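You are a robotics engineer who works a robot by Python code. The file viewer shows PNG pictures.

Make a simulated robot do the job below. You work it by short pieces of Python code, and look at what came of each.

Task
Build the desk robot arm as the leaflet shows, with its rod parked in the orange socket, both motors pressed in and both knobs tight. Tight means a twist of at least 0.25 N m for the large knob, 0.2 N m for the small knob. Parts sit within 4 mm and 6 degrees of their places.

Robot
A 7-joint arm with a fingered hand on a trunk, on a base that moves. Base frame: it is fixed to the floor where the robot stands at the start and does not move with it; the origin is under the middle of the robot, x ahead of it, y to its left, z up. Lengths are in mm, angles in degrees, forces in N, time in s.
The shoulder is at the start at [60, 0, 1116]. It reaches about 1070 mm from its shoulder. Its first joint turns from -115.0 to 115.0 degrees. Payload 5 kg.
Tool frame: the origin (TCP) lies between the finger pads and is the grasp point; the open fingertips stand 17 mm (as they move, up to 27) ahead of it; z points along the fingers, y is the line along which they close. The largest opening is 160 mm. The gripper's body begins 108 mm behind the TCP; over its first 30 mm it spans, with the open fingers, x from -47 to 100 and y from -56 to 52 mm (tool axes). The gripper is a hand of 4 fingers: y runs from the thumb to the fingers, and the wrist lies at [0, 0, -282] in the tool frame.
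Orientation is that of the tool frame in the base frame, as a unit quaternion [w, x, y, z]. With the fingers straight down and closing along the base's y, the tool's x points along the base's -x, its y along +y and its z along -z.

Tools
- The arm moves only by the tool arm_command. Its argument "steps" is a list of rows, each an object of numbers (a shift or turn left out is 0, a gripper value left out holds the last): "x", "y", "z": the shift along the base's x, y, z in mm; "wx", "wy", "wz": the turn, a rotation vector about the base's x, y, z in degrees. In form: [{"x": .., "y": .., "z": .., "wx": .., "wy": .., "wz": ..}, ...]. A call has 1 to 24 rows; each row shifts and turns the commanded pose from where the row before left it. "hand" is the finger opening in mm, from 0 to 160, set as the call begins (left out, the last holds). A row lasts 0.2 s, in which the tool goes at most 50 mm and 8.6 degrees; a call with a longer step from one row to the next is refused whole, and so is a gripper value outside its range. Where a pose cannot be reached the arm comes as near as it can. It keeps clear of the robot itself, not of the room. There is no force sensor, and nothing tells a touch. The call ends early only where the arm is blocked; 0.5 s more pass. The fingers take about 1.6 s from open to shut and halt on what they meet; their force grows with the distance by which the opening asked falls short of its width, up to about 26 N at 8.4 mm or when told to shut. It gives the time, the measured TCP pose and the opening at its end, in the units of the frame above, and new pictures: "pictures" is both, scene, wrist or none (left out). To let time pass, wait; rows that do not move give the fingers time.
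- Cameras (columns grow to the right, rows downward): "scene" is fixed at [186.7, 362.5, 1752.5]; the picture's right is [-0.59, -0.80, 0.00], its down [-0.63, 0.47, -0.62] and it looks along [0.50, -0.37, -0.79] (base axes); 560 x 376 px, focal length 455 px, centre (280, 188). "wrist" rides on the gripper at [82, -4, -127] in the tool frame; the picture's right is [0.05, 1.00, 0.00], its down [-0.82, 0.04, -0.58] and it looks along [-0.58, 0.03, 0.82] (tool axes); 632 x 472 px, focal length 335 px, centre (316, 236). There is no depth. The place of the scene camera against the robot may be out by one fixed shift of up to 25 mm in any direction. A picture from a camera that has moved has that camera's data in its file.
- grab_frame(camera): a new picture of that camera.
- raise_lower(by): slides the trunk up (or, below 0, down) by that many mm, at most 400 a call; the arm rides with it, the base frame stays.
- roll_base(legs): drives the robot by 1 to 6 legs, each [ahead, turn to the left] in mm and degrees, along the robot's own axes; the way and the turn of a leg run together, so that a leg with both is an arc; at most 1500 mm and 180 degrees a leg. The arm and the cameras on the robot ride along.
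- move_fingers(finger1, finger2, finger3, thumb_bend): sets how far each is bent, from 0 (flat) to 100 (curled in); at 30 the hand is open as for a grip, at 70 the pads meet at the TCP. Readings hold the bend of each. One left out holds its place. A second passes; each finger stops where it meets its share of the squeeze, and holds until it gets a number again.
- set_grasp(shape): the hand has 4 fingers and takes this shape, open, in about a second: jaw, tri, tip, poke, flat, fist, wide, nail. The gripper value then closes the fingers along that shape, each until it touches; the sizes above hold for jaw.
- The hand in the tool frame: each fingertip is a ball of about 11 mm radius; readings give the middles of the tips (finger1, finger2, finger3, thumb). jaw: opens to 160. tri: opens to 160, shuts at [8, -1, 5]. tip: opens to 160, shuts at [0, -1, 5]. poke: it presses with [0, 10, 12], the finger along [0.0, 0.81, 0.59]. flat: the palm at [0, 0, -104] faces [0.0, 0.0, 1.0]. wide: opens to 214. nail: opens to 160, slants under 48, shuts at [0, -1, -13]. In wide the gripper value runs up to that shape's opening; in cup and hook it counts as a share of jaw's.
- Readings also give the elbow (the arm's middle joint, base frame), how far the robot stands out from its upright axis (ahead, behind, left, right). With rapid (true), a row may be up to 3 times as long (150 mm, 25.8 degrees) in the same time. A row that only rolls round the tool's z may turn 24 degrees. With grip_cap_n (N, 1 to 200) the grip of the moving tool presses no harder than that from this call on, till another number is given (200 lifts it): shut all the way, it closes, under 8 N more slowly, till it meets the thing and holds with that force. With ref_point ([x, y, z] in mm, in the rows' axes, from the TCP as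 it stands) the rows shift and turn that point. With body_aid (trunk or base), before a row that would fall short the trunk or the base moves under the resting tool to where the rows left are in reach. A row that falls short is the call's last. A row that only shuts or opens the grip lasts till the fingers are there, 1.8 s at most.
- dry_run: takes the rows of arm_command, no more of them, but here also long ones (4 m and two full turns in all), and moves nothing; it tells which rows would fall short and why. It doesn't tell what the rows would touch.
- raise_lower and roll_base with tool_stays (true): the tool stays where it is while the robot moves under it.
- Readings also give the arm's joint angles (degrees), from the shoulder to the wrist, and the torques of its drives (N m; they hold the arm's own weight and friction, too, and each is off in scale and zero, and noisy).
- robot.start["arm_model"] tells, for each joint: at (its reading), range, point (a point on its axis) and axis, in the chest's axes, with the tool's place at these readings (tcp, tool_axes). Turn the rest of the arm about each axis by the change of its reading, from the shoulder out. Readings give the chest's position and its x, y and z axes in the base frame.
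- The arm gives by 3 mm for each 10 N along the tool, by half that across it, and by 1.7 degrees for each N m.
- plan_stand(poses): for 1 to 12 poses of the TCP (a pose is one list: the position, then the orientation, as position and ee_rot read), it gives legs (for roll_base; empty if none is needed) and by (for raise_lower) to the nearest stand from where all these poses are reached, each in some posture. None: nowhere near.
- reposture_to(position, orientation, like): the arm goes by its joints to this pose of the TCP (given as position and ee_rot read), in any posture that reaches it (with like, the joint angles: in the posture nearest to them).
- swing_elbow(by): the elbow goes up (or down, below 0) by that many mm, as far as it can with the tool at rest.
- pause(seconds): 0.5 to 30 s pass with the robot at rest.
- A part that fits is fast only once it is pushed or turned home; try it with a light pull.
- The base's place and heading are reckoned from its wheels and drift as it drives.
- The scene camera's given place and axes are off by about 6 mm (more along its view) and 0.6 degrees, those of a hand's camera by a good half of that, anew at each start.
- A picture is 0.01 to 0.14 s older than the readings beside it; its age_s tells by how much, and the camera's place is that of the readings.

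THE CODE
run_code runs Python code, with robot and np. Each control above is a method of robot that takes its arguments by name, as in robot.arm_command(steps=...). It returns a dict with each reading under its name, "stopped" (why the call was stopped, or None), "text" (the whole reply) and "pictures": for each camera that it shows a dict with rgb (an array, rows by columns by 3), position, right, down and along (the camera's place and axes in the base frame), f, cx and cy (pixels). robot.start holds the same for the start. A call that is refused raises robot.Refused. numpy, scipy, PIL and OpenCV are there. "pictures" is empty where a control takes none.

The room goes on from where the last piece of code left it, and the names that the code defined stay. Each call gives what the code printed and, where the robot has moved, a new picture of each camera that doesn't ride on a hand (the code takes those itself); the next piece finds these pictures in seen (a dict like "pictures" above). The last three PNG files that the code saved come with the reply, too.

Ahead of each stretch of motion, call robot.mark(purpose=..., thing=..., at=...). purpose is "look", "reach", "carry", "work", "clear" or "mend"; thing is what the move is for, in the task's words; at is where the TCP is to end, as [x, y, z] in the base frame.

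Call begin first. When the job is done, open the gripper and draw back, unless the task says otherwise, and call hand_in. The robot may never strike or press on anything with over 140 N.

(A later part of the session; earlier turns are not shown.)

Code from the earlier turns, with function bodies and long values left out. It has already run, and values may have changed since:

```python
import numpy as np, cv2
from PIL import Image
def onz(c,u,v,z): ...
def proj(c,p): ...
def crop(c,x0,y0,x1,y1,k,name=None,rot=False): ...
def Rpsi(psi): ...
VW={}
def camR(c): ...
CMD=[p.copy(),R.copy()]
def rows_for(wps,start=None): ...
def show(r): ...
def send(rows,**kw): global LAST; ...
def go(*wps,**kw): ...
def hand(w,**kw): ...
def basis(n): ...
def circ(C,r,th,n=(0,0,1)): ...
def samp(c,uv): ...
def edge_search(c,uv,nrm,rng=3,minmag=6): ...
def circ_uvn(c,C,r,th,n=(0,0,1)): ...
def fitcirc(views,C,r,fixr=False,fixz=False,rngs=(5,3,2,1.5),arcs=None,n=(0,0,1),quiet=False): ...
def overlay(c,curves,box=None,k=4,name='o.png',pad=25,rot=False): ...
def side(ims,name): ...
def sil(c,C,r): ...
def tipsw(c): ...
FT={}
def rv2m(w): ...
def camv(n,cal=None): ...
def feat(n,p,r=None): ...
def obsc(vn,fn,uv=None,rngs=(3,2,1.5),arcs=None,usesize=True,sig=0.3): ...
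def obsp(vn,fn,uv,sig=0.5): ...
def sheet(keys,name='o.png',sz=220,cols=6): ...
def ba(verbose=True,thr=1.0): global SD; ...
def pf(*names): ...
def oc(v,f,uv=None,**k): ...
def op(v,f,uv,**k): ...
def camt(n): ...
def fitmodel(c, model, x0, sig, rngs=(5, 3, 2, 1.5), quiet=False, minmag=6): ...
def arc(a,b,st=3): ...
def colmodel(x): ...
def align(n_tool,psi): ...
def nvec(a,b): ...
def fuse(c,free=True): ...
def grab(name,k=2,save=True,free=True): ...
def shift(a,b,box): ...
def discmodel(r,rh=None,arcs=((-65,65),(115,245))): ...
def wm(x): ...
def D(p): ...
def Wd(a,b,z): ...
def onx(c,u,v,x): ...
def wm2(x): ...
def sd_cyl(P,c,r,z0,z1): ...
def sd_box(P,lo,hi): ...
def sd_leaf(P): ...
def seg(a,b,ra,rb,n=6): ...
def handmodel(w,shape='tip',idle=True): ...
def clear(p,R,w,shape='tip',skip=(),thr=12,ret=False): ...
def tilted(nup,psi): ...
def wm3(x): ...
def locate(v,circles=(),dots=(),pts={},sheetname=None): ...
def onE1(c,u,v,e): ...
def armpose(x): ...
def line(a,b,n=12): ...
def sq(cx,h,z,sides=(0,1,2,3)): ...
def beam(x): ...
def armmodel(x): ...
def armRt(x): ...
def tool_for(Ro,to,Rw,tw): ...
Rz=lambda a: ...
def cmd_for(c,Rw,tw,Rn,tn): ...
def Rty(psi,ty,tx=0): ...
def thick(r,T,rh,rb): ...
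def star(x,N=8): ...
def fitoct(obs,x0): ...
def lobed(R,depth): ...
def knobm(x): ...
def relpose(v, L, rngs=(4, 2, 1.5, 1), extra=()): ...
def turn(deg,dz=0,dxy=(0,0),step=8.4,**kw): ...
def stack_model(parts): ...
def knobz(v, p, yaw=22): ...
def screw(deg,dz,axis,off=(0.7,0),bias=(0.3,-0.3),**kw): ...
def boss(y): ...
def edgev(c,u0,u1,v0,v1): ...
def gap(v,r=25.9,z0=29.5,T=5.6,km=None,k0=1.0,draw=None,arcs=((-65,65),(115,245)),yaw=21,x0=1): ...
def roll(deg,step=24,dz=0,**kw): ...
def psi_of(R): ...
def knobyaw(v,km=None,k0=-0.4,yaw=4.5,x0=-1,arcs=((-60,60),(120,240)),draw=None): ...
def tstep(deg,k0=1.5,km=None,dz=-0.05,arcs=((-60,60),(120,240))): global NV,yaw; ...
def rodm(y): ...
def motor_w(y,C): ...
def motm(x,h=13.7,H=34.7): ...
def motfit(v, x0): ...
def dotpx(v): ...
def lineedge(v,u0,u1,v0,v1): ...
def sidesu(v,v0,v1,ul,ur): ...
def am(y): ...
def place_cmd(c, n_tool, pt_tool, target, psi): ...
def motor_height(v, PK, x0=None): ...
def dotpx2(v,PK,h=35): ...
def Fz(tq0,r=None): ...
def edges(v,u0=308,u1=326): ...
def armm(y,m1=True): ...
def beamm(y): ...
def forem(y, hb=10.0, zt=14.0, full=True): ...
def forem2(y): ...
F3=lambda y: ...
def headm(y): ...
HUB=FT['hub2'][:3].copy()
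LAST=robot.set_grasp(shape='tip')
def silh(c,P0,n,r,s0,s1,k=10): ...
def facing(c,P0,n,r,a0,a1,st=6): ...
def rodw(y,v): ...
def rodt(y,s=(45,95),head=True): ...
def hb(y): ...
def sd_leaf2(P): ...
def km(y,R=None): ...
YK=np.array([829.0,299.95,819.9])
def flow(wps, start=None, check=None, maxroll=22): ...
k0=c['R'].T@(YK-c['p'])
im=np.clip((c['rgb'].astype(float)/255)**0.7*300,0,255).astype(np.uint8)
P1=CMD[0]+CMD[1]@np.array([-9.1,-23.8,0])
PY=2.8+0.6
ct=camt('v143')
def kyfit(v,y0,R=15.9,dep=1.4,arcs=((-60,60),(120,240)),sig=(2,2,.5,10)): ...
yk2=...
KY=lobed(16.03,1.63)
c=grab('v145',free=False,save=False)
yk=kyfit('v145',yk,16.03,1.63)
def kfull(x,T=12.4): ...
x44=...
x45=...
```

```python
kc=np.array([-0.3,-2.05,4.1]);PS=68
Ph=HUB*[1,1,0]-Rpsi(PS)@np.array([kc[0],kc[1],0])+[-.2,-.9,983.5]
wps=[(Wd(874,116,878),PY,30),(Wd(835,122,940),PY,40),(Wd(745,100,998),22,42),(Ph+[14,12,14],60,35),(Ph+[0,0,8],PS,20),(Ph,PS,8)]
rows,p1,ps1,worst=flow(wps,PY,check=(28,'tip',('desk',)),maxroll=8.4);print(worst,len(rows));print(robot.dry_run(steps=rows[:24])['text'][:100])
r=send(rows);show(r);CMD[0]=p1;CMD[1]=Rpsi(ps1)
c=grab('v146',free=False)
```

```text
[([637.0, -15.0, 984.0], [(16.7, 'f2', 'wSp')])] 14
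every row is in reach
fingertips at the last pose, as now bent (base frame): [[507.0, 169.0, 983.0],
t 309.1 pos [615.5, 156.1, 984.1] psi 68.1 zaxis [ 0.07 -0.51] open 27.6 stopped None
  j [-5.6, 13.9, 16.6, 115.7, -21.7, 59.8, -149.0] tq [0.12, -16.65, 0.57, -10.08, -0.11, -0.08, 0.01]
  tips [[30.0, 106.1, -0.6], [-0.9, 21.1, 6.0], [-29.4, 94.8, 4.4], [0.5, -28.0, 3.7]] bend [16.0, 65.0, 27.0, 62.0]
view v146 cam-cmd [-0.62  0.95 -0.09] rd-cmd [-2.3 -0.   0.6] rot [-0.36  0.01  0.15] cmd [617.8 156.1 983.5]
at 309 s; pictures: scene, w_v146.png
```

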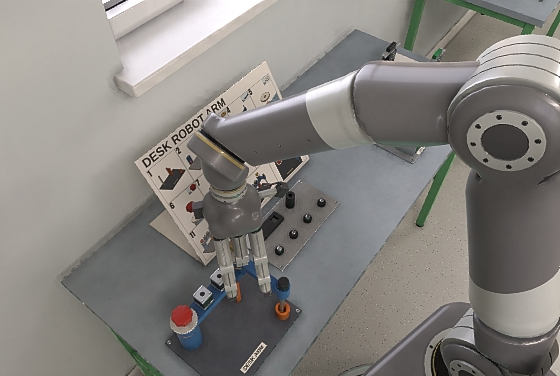

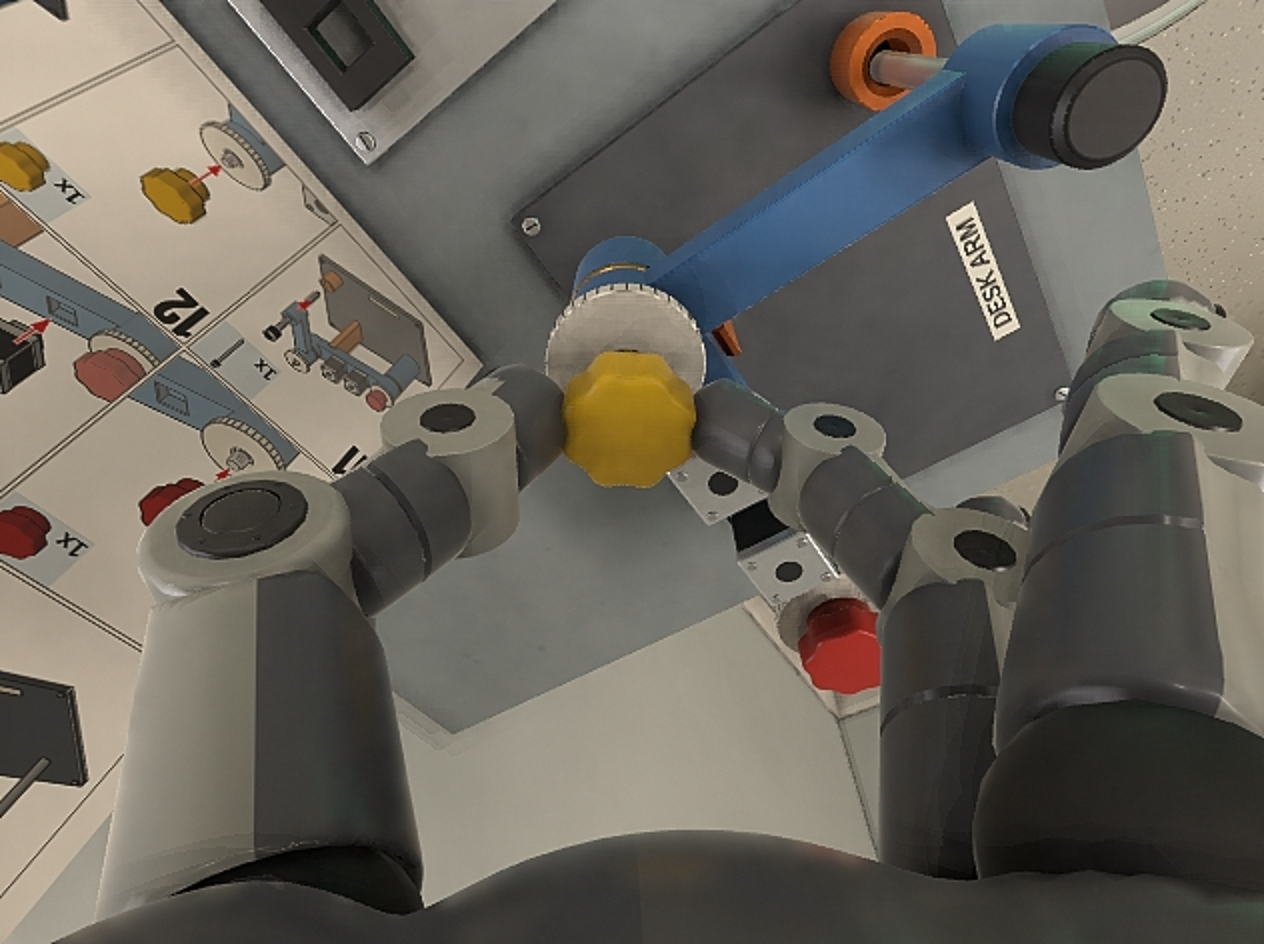

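```python
c=locate('v146',dots=('md1','md2'),pts={'p3':(530,226),'t4':(365,143),'p4':(1062,394)});ct=camt('v146');HUB=FT['hub2'][:3].copy()
pt=c['R'].T@(HUB+[0,0,43.2]-c['p']);print('pin top',pt,'down',np.degrees((c['R'].T@[0,0,-1])[:2]))
x46=fitmodel(ct,lambda x:kfull(x,12.0),[-.3,-2,4.1,0,0,22.5],np.array([2,2,.3,3,3,5]),rngs=(3,2,1.5,1),minmag=3)
dt=c['R'].T@(HUB+[0,0,36.1]-c['p']);nn=c['R'].T@np.array([0,0,-1.])
def dm(y): return [circ(np.array(y[:3])+nn*5.6,21.9,arc(-58,58,2),nn),circ(y[:3],21.9,arc(76,100,2),nn),circ(y[:3],21.9,arc(-100,-76,2),nn)]
yd_=fitmodel(ct,dm,dt,np.array([2,2,.4]),rngs=(3,2,1.5,1));print(dt)
overlay(ct,kfull(x46,12.)+dm(yd_),box=[250,110,390,265],k=7,name='a.png')
```

```text
v146 res {'md1': [-0.1, -0.0], 'md2': [-0.1, -0.1], 'p3': [0.5, 0.4], 't4': [-0.1, -0.1], 'p4': [0.0, -0.0]} tcp-cmd [-1.31  0.37 -0.34]
pin top [-1.61 -3.13 33.13] down [-0.37  0.14]
fit [-0.32 -2.32  3.95  1.02  2.2  21.87] med 0.22 n 134
fit [-0.83 -2.66 38.5 ] med 0.11 n 82
[-1.66 -3.11 40.23]
at 309 s; pictures: a.png
```

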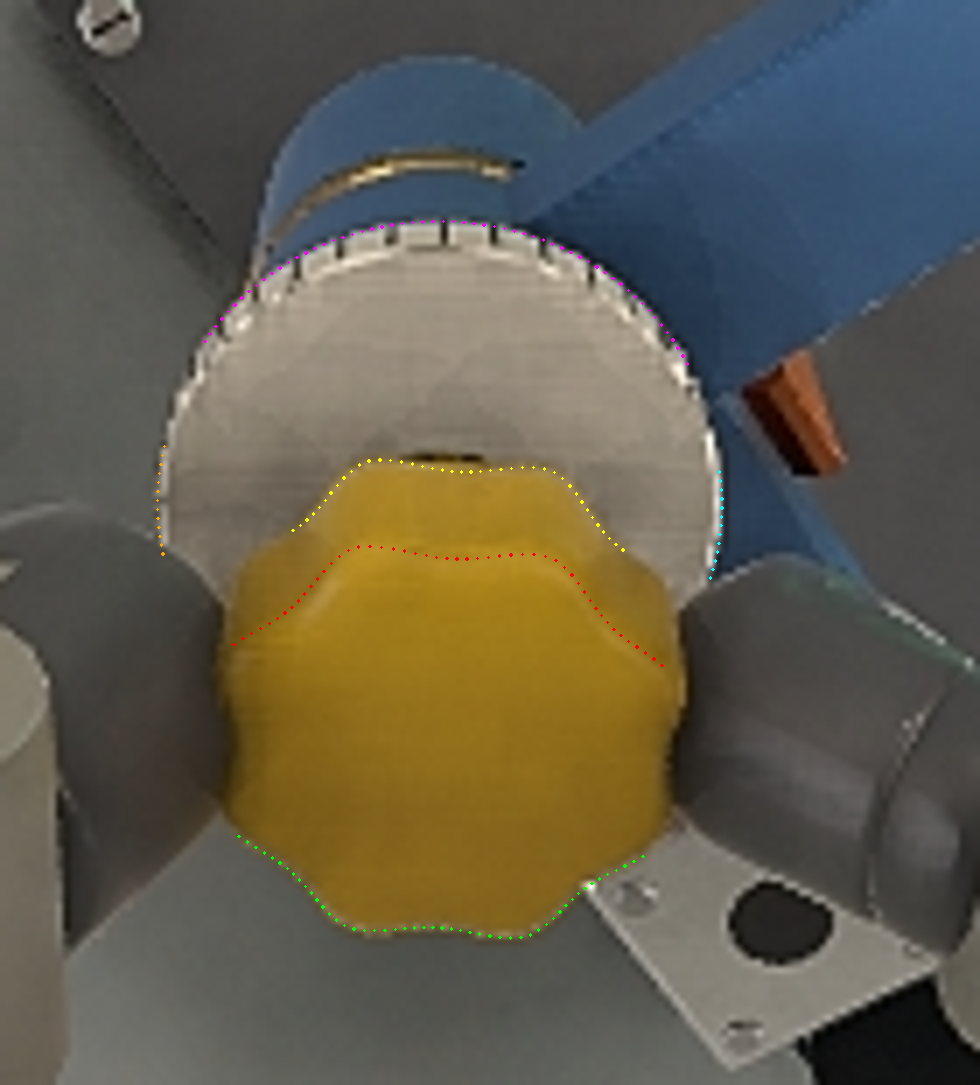

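```python
P0=CMD[0]+CMD[1]@np.array([-1.35,-0.75,0]);P0[2]=CMD[0][2];tq0=np.array(LAST['joint torques'])
robot.mark(purpose='work',thing='small knob',at=[float(P0[0]),float(P0[1]),968])
go((P0+[0,0,-4.5],None,4.5),(P0+[0,0,-11],None,1.7));print('F',Fz(tq0))
c=grab('v147',free=False,save=False)
def ygap(v,kz=4.1,dz=30,yaw=22.5,kx=-.3,ky=-2,draw=None):
    ct=camt(v);nn=VW[v]['R'].T@np.array([0,0,-1.])
    def m(y):
        K=np.r_[y[:3],0,0,y[3]];C=np.array([y[0]+y[5],y[1]+y[6],y[2]])+nn*y[4]
        return KY(K,arcs=((118,242),))+KY(K,arcs=((-50,50),),dz=12.0)+KY(K,arcs=((-62,62),))+[circ(C+nn*5.6,21.9,arc(-62,62,2),nn)]
    y=fitmodel(ct,m,[kx,ky,kz,yaw,dz-kz,0,0],np.array([2,2,.6,8,4,.001,.5]),rngs=(4,3,2,1.5,1),quiet=True,minmag=3)
    print(v,'knob',y[:3],'yaw %.1f'%y[3],'ring over disc %.2f'%y[4],'dy %.2f'%y[6])
    if draw: overlay(ct,m(y),box=[245,120,390,265],k=6,name=draw)
    return y
yg=ygap('v147',dz=30,draw='a.png')
```

```text
t 310.6 pos [617.9, 158.1, 974.0] psi 68.0 zaxis [ 0.07 -0.51] open 27.6 stopped None
  j [-5.9, 15.1, 16.5, 115.9, -21.7, 58.2, -147.8] tq [-0.13, -16.61, 0.86, -8.43, 0.1, 0.17, 0.0]
  tips [[30.0, 106.1, -0.6], [-0.9, 21.1, 6.0], [-29.4, 94.8, 4.4], [0.5, -28.0, 3.7]] bend [16.0, 65.0, 27.0, 62.0]
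F 1.7970898251495704
view v147 cam-cmd [-0.49  1.42  1.14] rd-cmd [-1.1   1.03  1.5 ] rot [-0.37 -0.08  0.05] cmd [619.   157.07 972.5 ]
v147 knob [-0.01 -2.01  3.56] yaw 22.8 ring over disc 29.53 dy 0.09
at 311 s; pictures: scene, a.png
```

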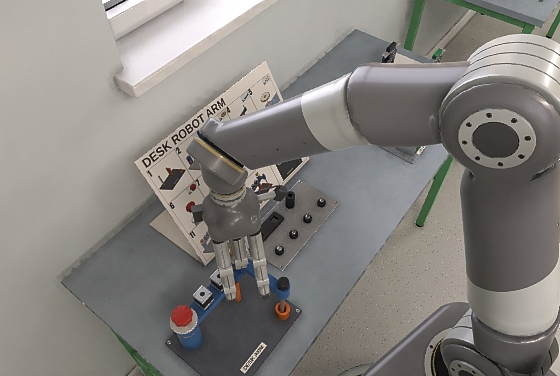

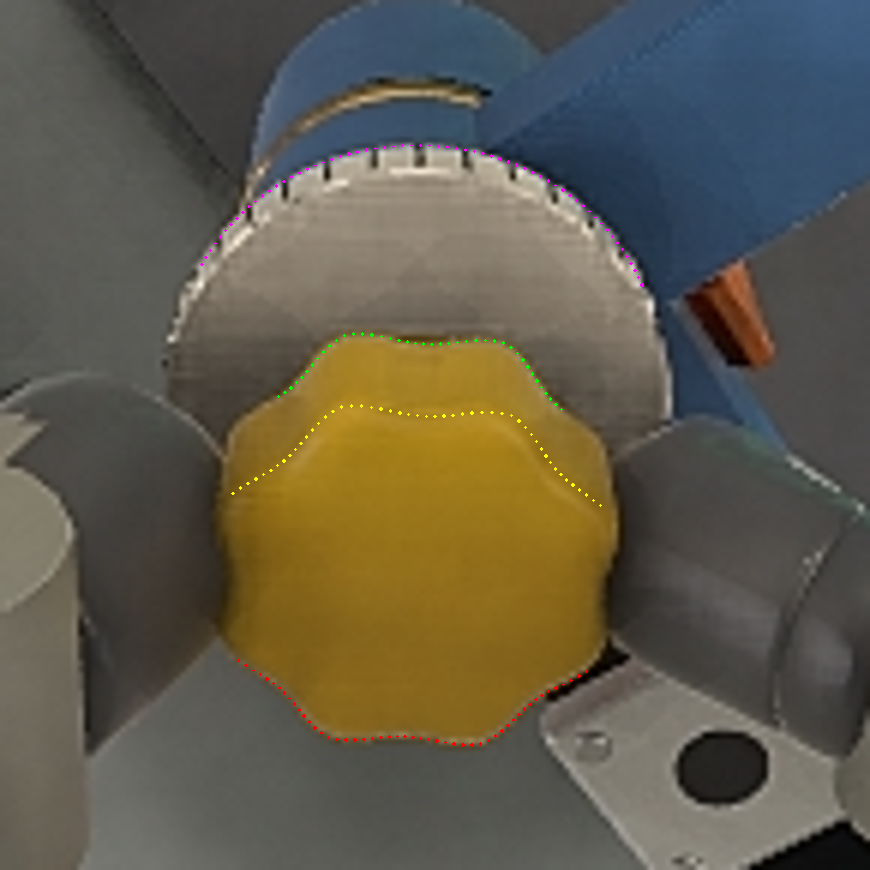

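```python
c=camv('v147');print({f:np.round(proj(c,FT[f][:3])*2) for f in ('p3','t4','p4')})
def autodot(v,f,r=4.0):
    obsc(v,f,usesize=False,rngs=(2.5,1.5,1))
c=locate('v147',dots=('md1','p3','t4'),sheetname='b.png')
print('knob ring world',c['p']+c['R']@yg[:3],'HUB',HUB)
ct=camt('v147');nn=c['R'].T@np.array([0,0,-1.]);dt=c['R'].T@(HUB+[0,0,36.1]-c['p']);print('disc top in tool by pose',dt)
yd_=fitmodel(ct,lambda y:[circ(np.array(y[:3])+nn*5.6,21.9,arc(-80,80,2),nn)],dt,np.array([2,2,.01]),rngs=(3,2,1.5,1))
# the upper hub's lower rim and the brass washer as fixed references
overlay(c,[circ(HUB*[1,1,0]+[0,0,879],18,arc(68+180-70,68+180+70,4)),circ(HUB*[1,1,0]+[0,0,908.8],18,arc(68+180-70,68+180+30,4)),circ(HUB*[1,1,0]+[0,0,937.3],21.9,arc(68+180-70,68+180+70,4))],box=[260,105,370,200],k=9,name='a.png')
```

```text
{'p3': array([531., 228.]), 't4': array([359., 141.]), 'p4': array([1077.,  398.])}
v147 res {'md1': [-0.0, -0.1], 'p3': [0.3, -0.1], 't4': [-0.2, 0.1]} tcp-cmd [-0.91  1.09  1.1 ]
knob ring world [619.97 157.39 970.04] HUB [619.99 156.58 906.82]
disc top in tool by pose [ 0.54 -2.22 30.69]
fit [ 0.64 -1.87 30.69] med 0.15 n 80
at 311 s; pictures: b.png, a.png
```

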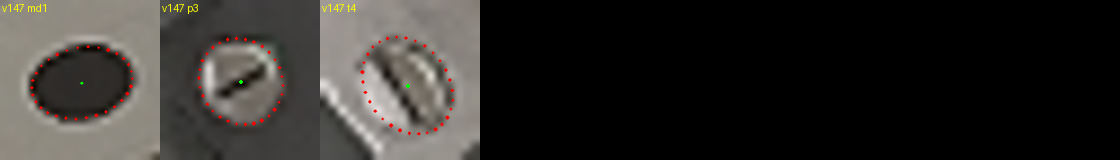

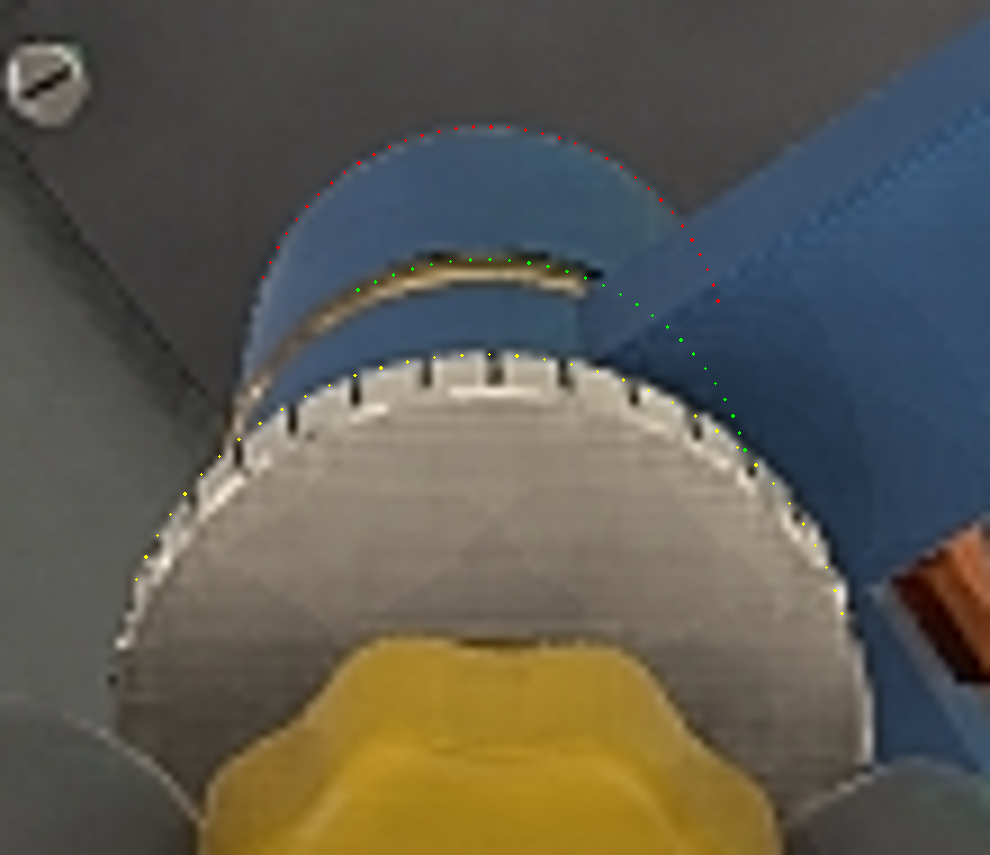

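```python
def off(psi): return np.array([np.interp(psi,[-220,68],[0.2,-1.0]),np.interp(psi,[-220,68],[0.75,0.9]),0])
def cmdat(psi,k,z): return HUB*[1,1,0]-off(psi)-Rpsi(psi)@np.array([k[0],k[1],0])+[0,0,z]
PSI=68.
def stroke(psi1,k,z1,step=24,**kw):
    global PSI
    n=int(np.ceil(abs(psi1-PSI)/step-1e-6));rows=[];p=CMD[0].copy();z0=p[2];e0=p-cmdat(PSI,k,z0)
    for i in range(1,n+1):
        t=i/n;q=cmdat(PSI+(psi1-PSI)*t,k,z0+(z1-z0)*t)+e0*max(0,1-i/min(n,3));d=q-p;p=q
        rows.append(dict(x=float(d[0]),y=float(d[1]),z=float(d[2]),wz=float((psi1-PSI)/n)))
    r=send(rows,**kw);show(r);CMD[0]=p;CMD[1]=Rpsi(psi1);PSI=psi1
    return r
print(cmdat(68,(-.1,-2.0),972.5)-CMD[0])
try:
    stroke(-214,(-0.1,-2.0),970.6)
except robot.Refused as e: print('refused',e)
c=grab('v148',free=False)
yg=ygap('v148',kz=3.6,dz=30,draw='a.png')
```

```text
[ 0.1  -0.74  0.  ]
t 313.4 pos [617.3, 153.8, 971.0] psi 145.6 zaxis [0.25 0.04] open 27.5 stopped None
  j [-46.3, 16.4, -29.8, 116.5, -4.8, 57.8, 119.6] tq [0.16, -13.97, -3.02, -7.66, -0.35, -0.27, -0.03]
  tips [[30.0, 106.1, -0.6], [-0.2, 22.3, 7.1], [-29.4, 94.8, 4.4], [0.3, -26.5, 4.5]] bend [16.0, 65.0, 27.0, 62.0]
view v148 cam-cmd [0.84 1.39 1.59] rd-cmd [-1.48 -0.31  0.4 ] rot [ 0.12 -0.17 -0.42] cmd [618.78 154.11 970.6 ]
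v148 knob [-0.27 -1.5   3.58] yaw 20.5 ring over disc 27.80 dy 0.11
at 313 s; pictures: scene, w_v148.png, a.png
```

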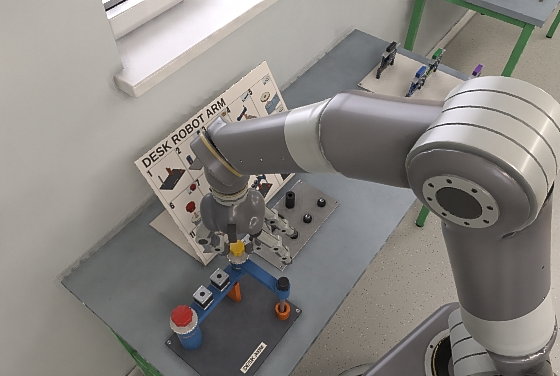

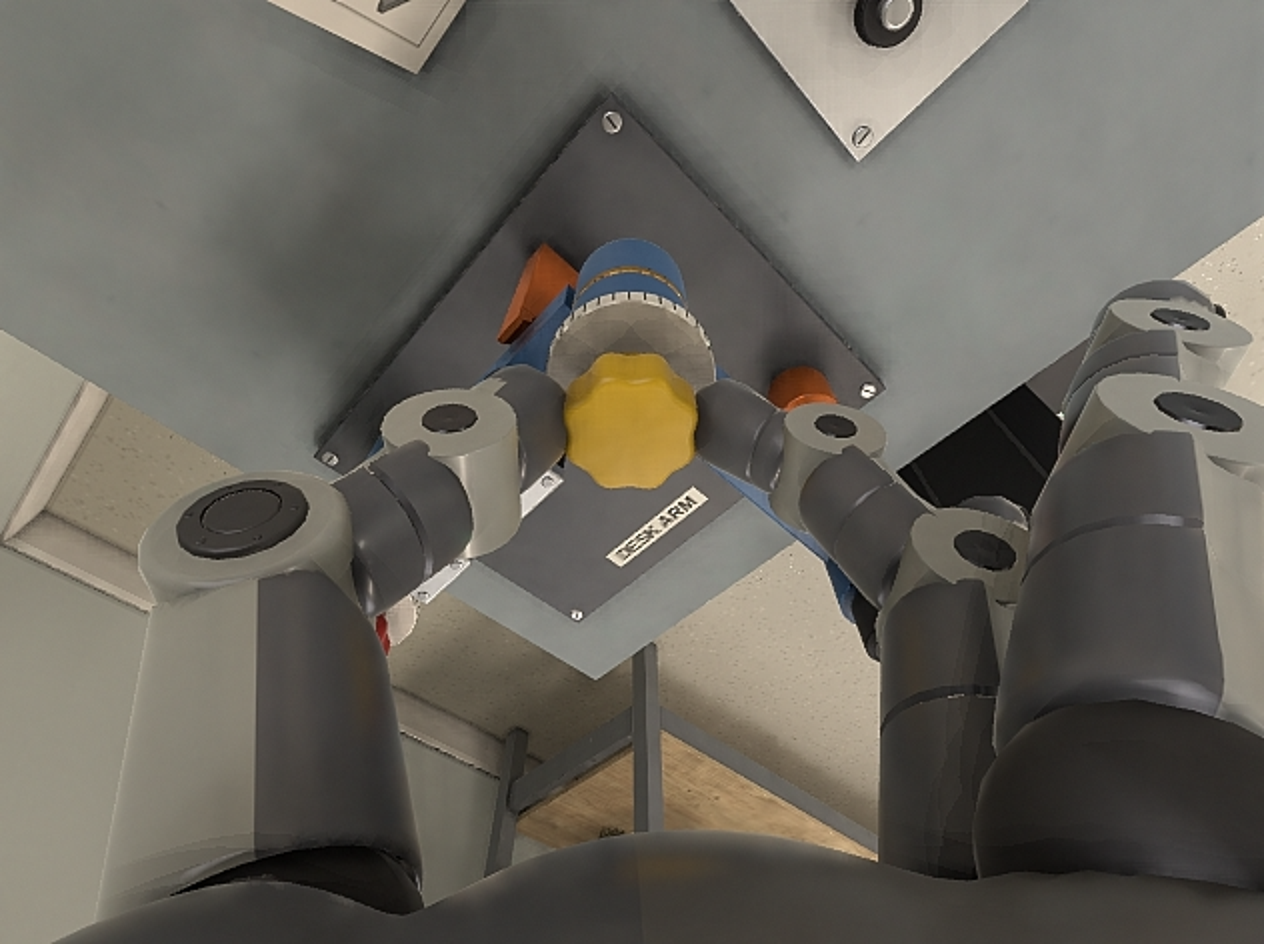

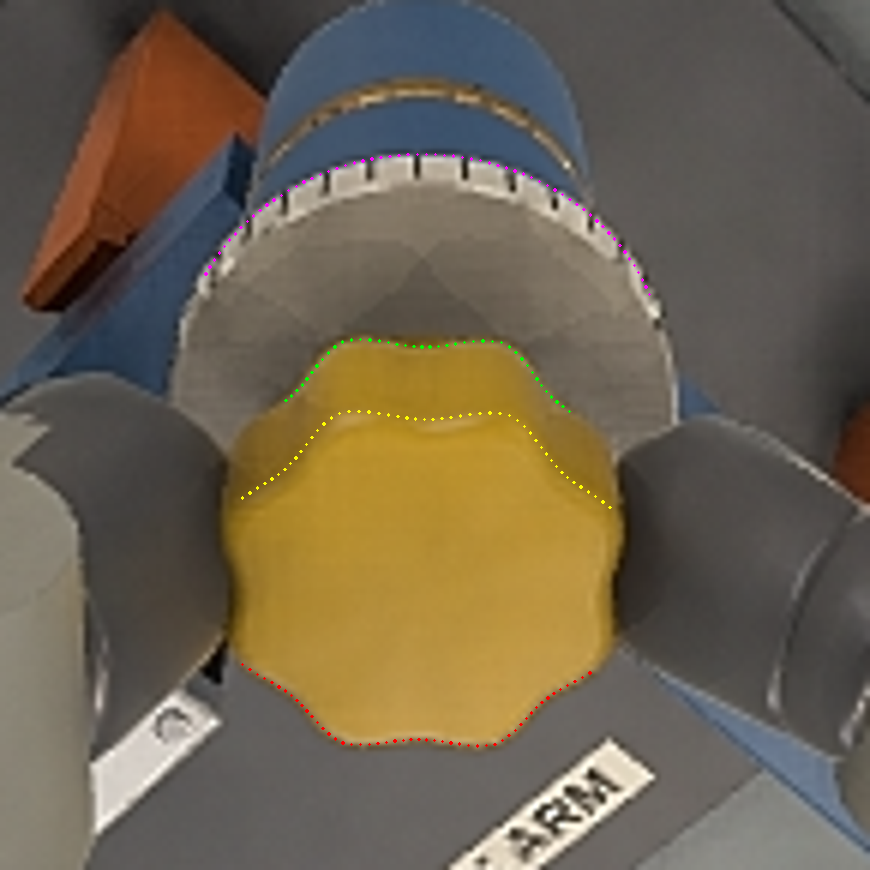

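```python
c=locate('v148',pts={'p3':(612,122),'t3':(862,136),'p2':(868,390),'p4':(577,615),'p1':(331,458)})
print('ring world',c['p']+c['R']@yg[:3])
hand(42,grip_cap_n=200)
c=grab('v149',free=False,save=False);yg=ygap('v149',kz=2.5,dz=29,ky=-1.5,yaw=20.5)
stroke(-214+270+2,(0,-0.8),973.0)
c=grab('v150',free=False,save=False);yg=ygap('v150',kz=3.8,dz=30.5,ky=-.8,kx=0,draw='a.png')
```

```text
v148 res {'p3': [-0.3, 0.1], 't3': [-0.0, -0.1], 'p2': [0.1, 0.0], 'p4': [0.4, -0.3], 'p1': [0.1, 0.6]} tcp-cmd [-1.17  0.99  1.33]
ring world [618.24 156.51 968.36]
t 314.9 pos [617.5, 155.1, 970.6] psi 145.9 zaxis [ 0.11 -0.03] open 42.0 stopped None
  j [-46.3, 16.5, -29.7, 116.6, -4.7, 57.5, 119.3] tq [0.4, -16.92, -2.48, -9.17, -0.13, -0.23, -0.02]
  tips [[31.0, 120.1, -10.9], [-0.2, 31.5, 6.4], [-29.6, 122.3, -11.7], [-0.3, -33.7, 3.9]] bend [4.0, 60.0, 3.0, 59.0]
view v149 cam-cmd [-0.36  1.7  -0.33] rd-cmd [-1.28  0.99  0.  ] rot [ 0.06 -0.06 -0.21] cmd [618.78 154.11 970.6 ]
v149 knob [-0.65 -1.76  1.45] yaw 21.1 ring over disc 27.71 dy 0.13
t 318.0 pos [619.0, 157.4, 972.8] psi 58.2 zaxis [ 0.01 -0.26] open 42.0 stopped None
  j [-8.6, 15.0, 13.1, 115.9, -20.2, 58.0, -139.3] tq [0.77, -18.03, 0.56, -9.59, -0.07, -0.06, -0.1]
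  tips [[30.0, 124.6, -14.9], [-0.2, 31.5, 6.4], [-29.6, 122.3, -11.7], [-0.3, -33.7, 3.9]] bend [1.0, 60.0, 3.0, 59.0]
view v150 cam-cmd [-0.1   1.81 -0.28] rd-cmd [-1.27  1.29 -0.2 ] rot [-0.18  0.07  0.18] cmd [620.27 156.11 973.  ]
v150 knob [-0.77 -1.05  3.46] yaw 23.3 ring over disc 28.52 dy 0.08
at 318 s; pictures: scene, a.png
```

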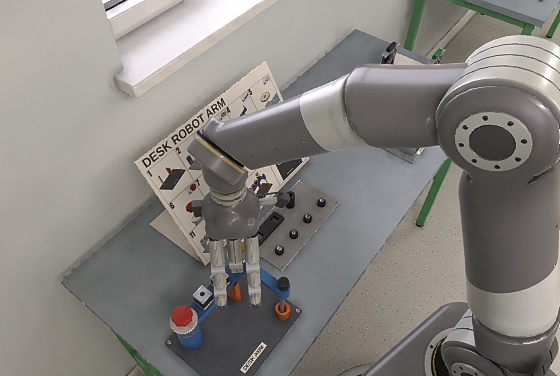

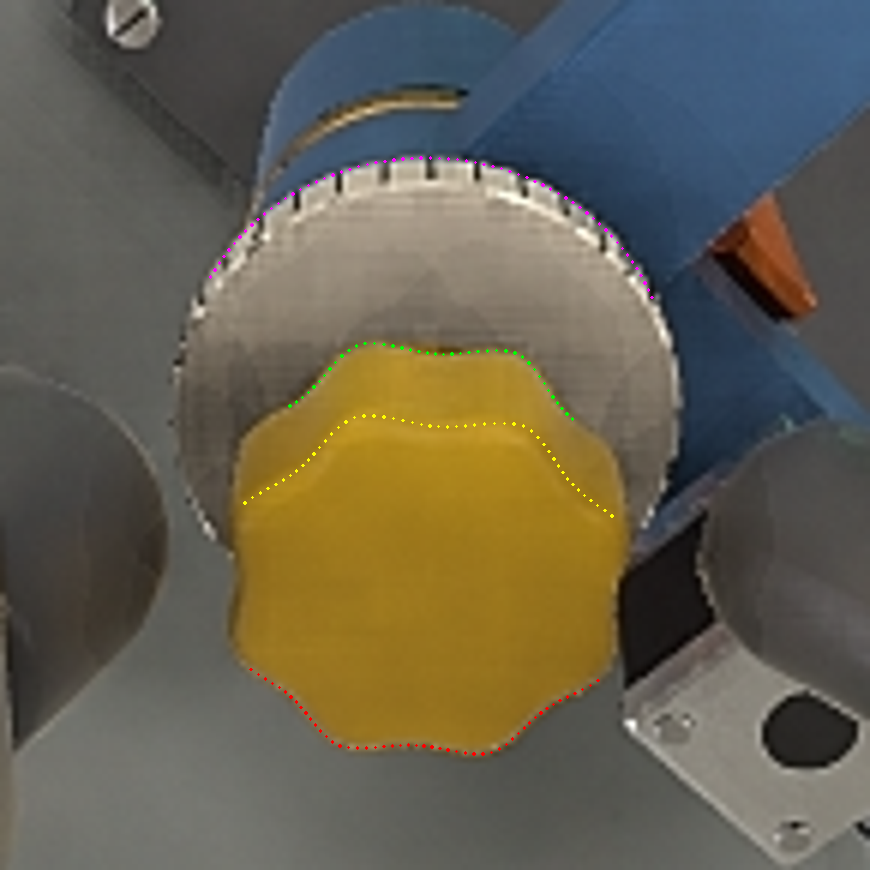

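```python
NV=151;LOG=[]
def snap(kz,gapv,yaw=22.5,draw=None):
    global NV
    v='v%d'%NV;NV+=1;grab(v,free=False,save=False);return ygap(v,kz=kz,dz=kz+gapv,ky=-.9,kx=-.4,yaw=yaw,draw=draw)
def cycle(g,turn=270):
    hand(0,grip_cap_n=8)
    z1=CMD[0][2]-turn/360*1.35
    r=stroke(PSI-turn,(0,-0.8),z1)
    y=snap(3.5,g-1.8,draw='a.png');tq=r['joint torques'][6]
    LOG.append((PSI,round(y[3],1),round(y[4],2),tq,r['opening']))
    return y,tq
g=28.5
for i in range(3):
    y,tq=cycle(g)
    if tq>0.09 or abs(y[3]-22.5)>6: print('resistance');break
    hand(42,grip_cap_n=200)
    stroke(PSI+270+(21.5-y[3]),(0,-0.8),CMD[0][2])
    y=snap(3.5,g-1,draw='b.png');g=y[4];LOG.append((PSI,round(y[3],1),round(y[4],2),np.round(y[:3],1)))
for l in LOG: print(l)
```

```text
t 319.5 pos [618.0, 159.3, 970.8] psi 58.1 zaxis [ 0.11 -0.2 ] open 26.6 stopped None
  j [-8.6, 15.1, 13.1, 116.0, -20.2, 57.9, -139.1] tq [0.47, -18.49, 0.41, -9.49, 0.03, 0.06, -0.09]
  tips [[30.5, 112.6, -4.6], [0.7, 22.6, 5.4], [-29.9, 111.0, -4.1], [0.1, -27.4, 3.2]] bend [12.0, 64.0, 13.0, 63.0]
t 322.4 pos [617.7, 156.4, 971.1] psi 147.6 zaxis [0.1  0.33] open 27.0 stopped None
  j [-45.5, 16.2, -28.8, 116.4, -5.0, 57.8, 117.8] tq [-0.93, -16.78, -0.92, -8.3, 0.41, 0.3, 0.01]
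  tips [[30.3, 98.3, 3.9], [0.7, 22.6, 5.4], [-30.3, 94.1, 4.3], [0.1, -26.5, 4.4]] bend [24.0, 64.0, 27.0, 63.0]
view v151 cam-cmd [-0.45  2.46 -0.63] rd-cmd [-1.7   1.25 -0.89] rot [ 0.25 -0.1  -0.5 ] cmd [619.4  155.15 971.99]
v151 knob [-0.74 -0.18  3.7 ] yaw 21.1 ring over disc 26.78 dy 0.17
t 323.9 pos [618.0, 158.7, 970.1] psi 148.0 zaxis [0.06 0.22] open 41.1 stopped None
  j [-45.4, 16.2, -28.7, 116.4, -5.1, 57.8, 117.4] tq [0.4, -17.11, -2.6, -9.48, -0.12, -0.25, -0.03]
  tips [[30.2, 124.4, -14.2], [0.1, 30.7, 6.2], [-30.0, 122.9, -12.3], [-0.4, -32.7, 4.7]] bend [2.0, 60.0, 3.0, 60.0]
t 326.8 pos [618.9, 157.7, 971.0] psi 58.4 zaxis [ 0.06 -0.1 ] open 41.2 stopped None
  j [-7.8, 15.1, 14.0, 116.2, -20.3, 57.4, -139.4] tq [-0.23, -18.34, 0.25, -9.03, 0.05, -0.22, -0.03]
  tips [[29.8, 125.7, -15.0], [0.1, 31.7, 6.6], [-30.0, 122.9, -12.3], [-0.4, -32.7, 4.7]] bend [1.0, 59.0, 3.0, 60.0]
view v152 cam-cmd [-0.35  0.75 -1.44] rd-cmd [-1.37  1.59 -0.99] rot [-0.06 -0.04  0.16] cmd [620.27 156.11 971.99]
v152 knob [-0.2  -0.67  3.25] yaw 22.3 ring over disc 27.55 dy 0.13
t 328.3 pos [619.1, 157.8, 971.5] psi 58.4 zaxis [ 0.06 -0.1 ] open 27.2 stopped None
  j [-7.8, 15.1, 14.0, 116.1, -20.3, 57.5, -139.4] tq [0.23, -17.87, 0.63, -9.55, 0.06, -0.06, -0.03]
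  tips [[28.6, 111.9, -3.6], [-0.5, 22.8, 6.1], [-29.8, 111.5, -3.2], [0.1, -25.5, 3.5]] bend [13.0, 64.0, 13.0, 63.0]
t 331.1 pos [619.4, 155.3, 970.7] psi 148.1 zaxis [-0.08  0.14] open 27.2 stopped None
  j [-44.7, 16.5, -28.0, 116.3, -5.2, 57.9, 117.4] tq [0.47, -16.85, -2.45, -9.13, -0.21, -0.14, -0.07]
  tips [[29.6, 96.7, 4.4], [-0.5, 22.8, 6.1], [-29.5, 94.6, 5.1], [0.1, -25.5, 3.5]] bend [25.0, 64.0, 26.0, 63.0]
view v153 cam-cmd [ 0.4   0.42 -1.6 ] rd-cmd [-0.01  0.15 -0.27] rot [ 0.    0.06 -0.34] cmd [619.41 155.15 970.97]
v153 knob [-1.01 -0.32  3.9 ] yaw 19.6 ring over disc 25.85 dy 0.18
t 332.6 pos [619.4, 155.3, 970.6] psi 148.5 zaxis [0.03 0.11] open 41.3 stopped None
  j [-44.7, 16.5, -27.9, 116.3, -5.3, 57.8, 117.1] tq [0.32, -16.92, -2.34, -9.33, -0.07, -0.22, -0.04]
  tips [[30.5, 120.9, -11.1], [0.4, 31.9, 7.0], [-30.1, 123.5, -15.2], [0.5, -34.4, 3.9]] bend [4.0, 59.0, 3.0, 60.0]
t 335.6 pos [619.2, 157.7, 969.5] psi 60.8 zaxis [-0.1  -0.06] open 41.6 stopped None
  j [-7.2, 15.5, 14.5, 115.9, -20.4, 57.6, -141.7] tq [-0.24, -17.33, 0.0, -9.5, -0.08, -0.05, -0.02]
  tips [[30.0, 124.6, -14.9], [0.4, 31.9, 7.0], [-29.7, 125.1, -14.7], [0.5, -34.4, 3.9]] bend [2.0, 59.0, 1.0, 60.0]
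view v154 cam-cmd [0.64 1.8  0.05] rd-cmd [-1.07  1.62 -1.47] rot [0.12 0.2  0.4 ] cmd [620.27 156.08 970.97]
v154 knob [-1.25 -0.32  3.03] yaw 22.1 ring over disc 26.58 dy 0.13
t 337.1 pos [619.4, 157.5, 969.5] psi 60.4 zaxis [-0.2  -0.12] open 27.6 stopped None
  j [-7.3, 15.5, 14.4, 115.9, -20.4, 57.5, -141.3] tq [0.63, -18.13, 0.42, -9.72, 0.04, 0.04, -0.07]
  tips [[30.0, 112.2, -3.9], [0.4, 23.2, 5.9], [-29.4, 112.4, -3.6], [0.4, -25.9, 3.5]] bend [13.0, 64.0, 12.0, 63.0]
t 339.9 pos [619.4, 156.0, 969.6] psi 150.1 zaxis [ 0.08 -0.14] open 26.6 stopped None
  j [-45.2, 16.5, -28.4, 116.4, -5.3, 57.6, 115.7] tq [1.14, -16.39, -2.33, -9.35, -0.19, -0.05, -0.12]
  tips [[30.2, 94.4, 4.8], [-0.7, 23.5, 5.6], [-30.3, 95.0, 3.6], [0.4, -25.9, 3.5]] bend [26.0, 64.0, 27.0, 63.0]
view v155 cam-cmd [-0.25  1.67 -0.95] rd-cmd [-0.04  0.87 -0.36] rot [-0.14 -0.07 -0.13] cmd [619.44 155.13 969.96]
v155 knob [-0.58 -0.11  3.35] yaw 19.2 ring over disc 24.81 dy 0.15
t 341.4 pos [619.4, 155.9, 969.5] psi 150.5 zaxis [ 0.19 -0.17] open 40.5 stopped None
  j [-45.2, 16.5, -28.3, 116.4, -5.3, 57.6, 115.3] tq [0.08, -17.04, -2.47, -9.39, -0.13, -0.2, -0.03]
  tips [[29.6, 123.8, -14.3], [-0.4, 30.9, 6.7], [-30.4, 123.6, -13.4], [0.1, -33.4, 3.7]] bend [2.0, 59.0, 2.0, 60.0]
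t 344.3 pos [619.8, 158.5, 968.1] psi 63.1 zaxis [ 0.22 -0.14] open 40.4 stopped None
  j [-7.1, 15.4, 14.8, 116.2, -20.7, 57.1, -143.2] tq [0.21, -17.41, 0.2, -9.13, -0.07, -0.17, -0.03]
  tips [[29.6, 123.8, -14.3], [-0.4, 30.9, 6.7], [-30.0, 123.3, -15.2], [0.1, -33.4, 3.7]] bend [2.0, 59.0, 1.0, 60.0]
view v156 cam-cmd [-0.69  2.44 -1.27] rd-cmd [-0.46  2.45 -1.86] rot [-0.12 -0.07  0.49] cmd [620.26 156.05 969.96]
v156 knob [-0.95 -0.27  3.1 ] yaw 22.0 ring over disc 25.58 dy 0.13
(-212, np.float64(21.1), np.float64(26.78), 0.01, 27.0)
(np.float64(58.40880726582678), np.float64(22.3), np.float64(27.55), array([-0.2, -0.7,  3.3]))
(np.float64(-211.5911927341732), np.float64(19.6), np.float64(25.85), -0.07, 27.2)
(np.float64(60.288343959085886), np.float64(22.1), np.float64(26.58), array([-1.2, -0.3,  3. ]))
(np.float64(-209.7116560409141), np.float64(19.2), np.float64(24.81), -0.12, 26.6)
(np.float64(62.545295736460744), np.float64(22.0), np.float64(25.58), array([-1. , -0.3,  3.1]))
at 344 s; pictures: scene, a.png, b.png
```

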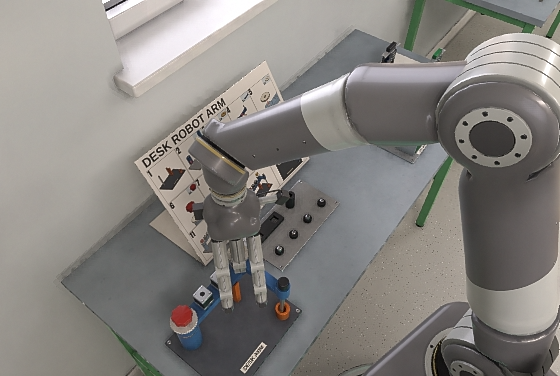

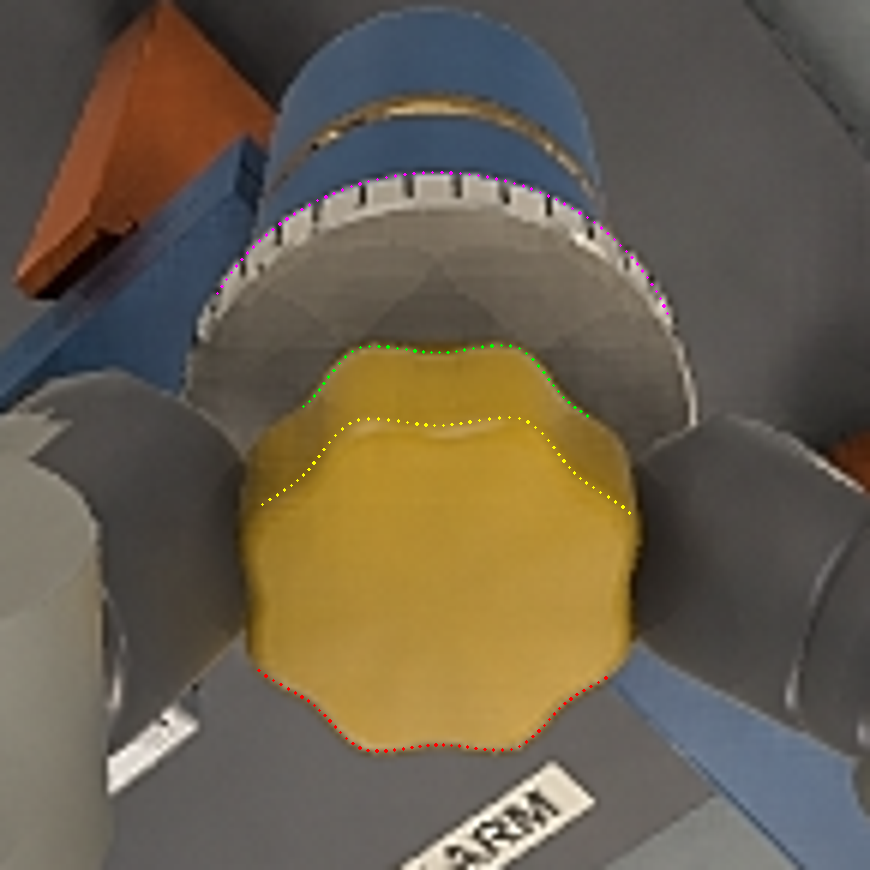

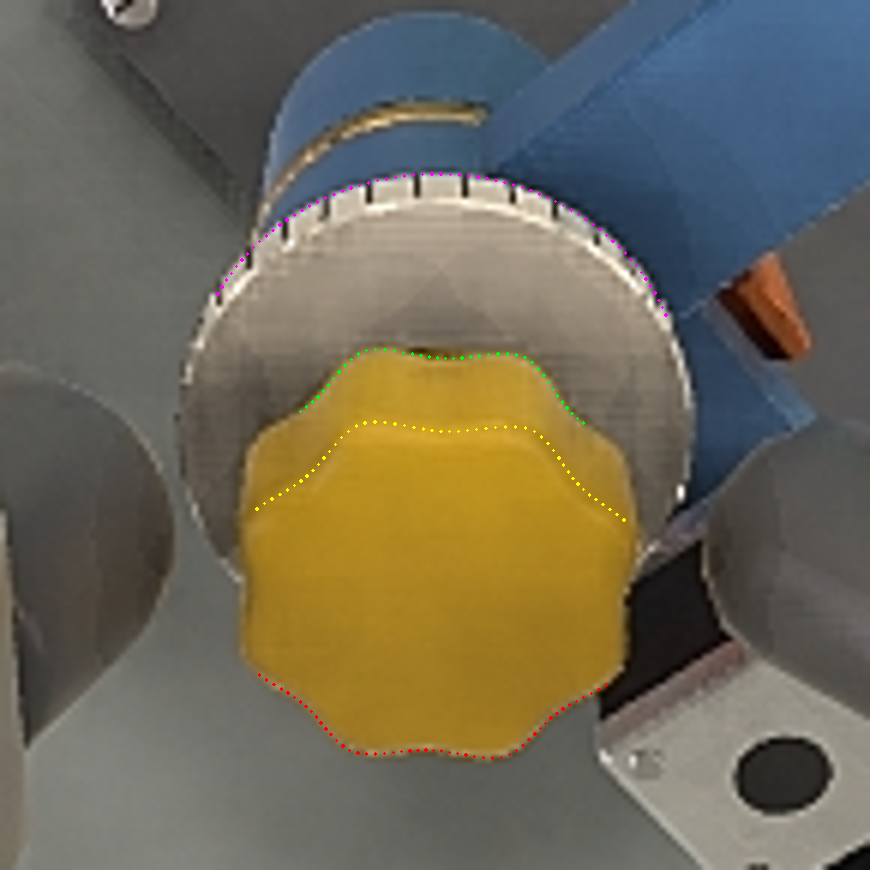

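```python
def seg(deg,g,dzs=True):
    r=stroke(PSI-deg,(0.5,-0.9),CMD[0][2]-deg/360*1.3)
    y=snap(3.2,g,yaw=YW[-1],draw='a.png');tq=r['joint torques'][6];YW.append(y[3])
    print('>>> psi %.1f tq7 %.2f yaw %.1f gap %.2f open %.1f'%(PSI,tq,y[3],y[4],r['opening']))
    return y,tq
seg_=seg;del seg
def seg(a,b,r0,r1,n=6): 
    a=np.array(a,float);b=np.array(b,float);return [(a+(b-a)*t,r0+(r1-r0)*t) for t in np.linspace(0,1,n)]
YW=[22.0]
hand(0,grip_cap_n=200)
y=snap(3.2,25.5);YW.append(y[3]);g=y[4]
for d in (135,45,45,45):
    y,tq=seg_(d,g-d/360*1.3);g=y[4]
    if tq>0.08 or YW[-1]<YW[1]-4.5: print('resistance');break
```

```text
t 346.0 pos [619.4, 158.2, 967.9] psi 62.7 zaxis [ 0.22 -0.14] open 25.5 stopped None
  j [-7.1, 15.5, 14.8, 116.2, -20.7, 57.0, -142.8] tq [0.2, -18.44, 0.89, -9.33, 0.06, 0.2, -0.09]
  tips [[30.9, 106.3, -0.8], [0.4, 23.5, 5.8], [-29.4, 104.1, 1.4], [-0.1, -26.6, 3.8]] bend [18.0, 64.0, 18.0, 63.0]
view v157 cam-cmd [ 0.6   1.85 -1.87] rd-cmd [-0.86  2.15 -2.06] rot [-0.09 -0.19  0.08] cmd [620.26 156.05 969.96]
v157 knob [-0.38 -0.07  2.03] yaw 21.8 ring over disc 25.51 dy 0.07
t 347.7 pos [620.9, 156.5, 967.0] psi -72.8 zaxis [-0.18  0.14] open 25.5 stopped None
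  j [-23.8, 15.4, -4.4, 116.0, -13.5, 57.1, -14.2] tq [-0.44, -20.18, 0.38, -11.55, 0.53, -0.64, -0.04]
  tips [[29.6, 95.6, 3.7], [1.1, 22.6, 5.8], [-29.5, 105.2, 0.7], [-0.4, -24.7, 5.0]] bend [27.0, 64.0, 17.0, 63.0]
view v158 cam-cmd [-1.72 -0.09 -1.68] rd-cmd [-0.52  0.95 -2.47] rot [-0.11  0.12 -0.36] cmd [621.42 155.55 969.47]
v158 knob [-0.92  0.35  3.28] yaw 19.1 ring over disc 24.75 dy -0.73
>>> psi -72.5 tq7 -0.04 yaw 19.1 gap 24.75 open 25.5
t 348.6 pos [619.3, 155.2, 966.8] psi -117.6 zaxis [0.04 0.16] open 25.5 stopped None
  j [-29.6, 15.4, -11.0, 116.3, -11.1, 56.8, 28.7] tq [-0.64, -19.56, -1.03, -10.52, 0.22, -0.7, -0.01]
  tips [[29.6, 95.6, 3.7], [1.1, 22.6, 5.8], [-29.5, 105.2, 0.7], [-0.4, -24.7, 5.0]] bend [27.0, 64.0, 17.0, 63.0]
view v159 cam-cmd [-0.51  0.29 -1.82] rd-cmd [-1.49  0.28 -2.51] rot [ 0.07 -0.03 -0.18] cmd [620.79 154.92 969.31]
v159 knob [-0.45  0.09  2.53] yaw 19.1 ring over disc 24.05 dy -0.03
>>> psi -117.5 tq7 -0.01 yaw 19.1 gap 24.05 open 25.5
t 349.6 pos [619.4, 156.9, 966.9] psi -162.5 zaxis [ 0.13 -0.1 ] open 25.3 stopped None
  j [-38.0, 15.8, -20.2, 116.4, -8.1, 57.0, 71.1] tq [0.99, -18.42, -2.27, -10.49, -0.33, -0.54, -0.04]
  tips [[29.9, 92.4, 5.0], [0.0, 23.2, 5.4], [-30.2, 103.4, 1.3], [-0.4, -24.7, 5.0]] bend [28.0, 64.0, 18.0, 64.0]
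view v160 cam-cmd [-1.92  2.35 -2.48] rd-cmd [-0.43  2.11 -2.25] rot [-0.07  0.03 -0.03] cmd [619.83 154.79 969.15]
v160 knob [-0.33  0.27  2.8 ] yaw 18.0 ring over disc 24.79 dy 0.23
>>> psi -162.5 tq7 -0.04 yaw 18.0 gap 24.79 open 25.3
t 350.5 pos [619.1, 157.3, 966.6] psi 152.2 zaxis [ 0. -0.] open 24.9 stopped None
  j [-44.5, 16.6, -27.6, 116.5, -5.2, 57.3, 113.6] tq [1.74, -16.81, -3.65, -8.6, -0.72, -0.12, -0.05]
  tips [[29.9, 95.1, 3.9], [0.3, 21.5, 5.6], [-30.9, 102.0, 2.2], [-0.4, -24.7, 5.0]] bend [27.0, 65.0, 19.0, 63.0]
view v161 cam-cmd [-0.16  3.15 -2.17] rd-cmd [ 0.11  2.04 -2.39] rot [-0.05  0.04 -0.29] cmd [618.99 155.26 968.99]
v161 knob [-0.21 -0.24  2.79] yaw 17.4 ring over disc 25.55 dy 0.15
>>> psi -207.5 tq7 -0.05 yaw 17.4 gap 25.55 open 24.9
at 351 s; pictures: scene, a.png
```

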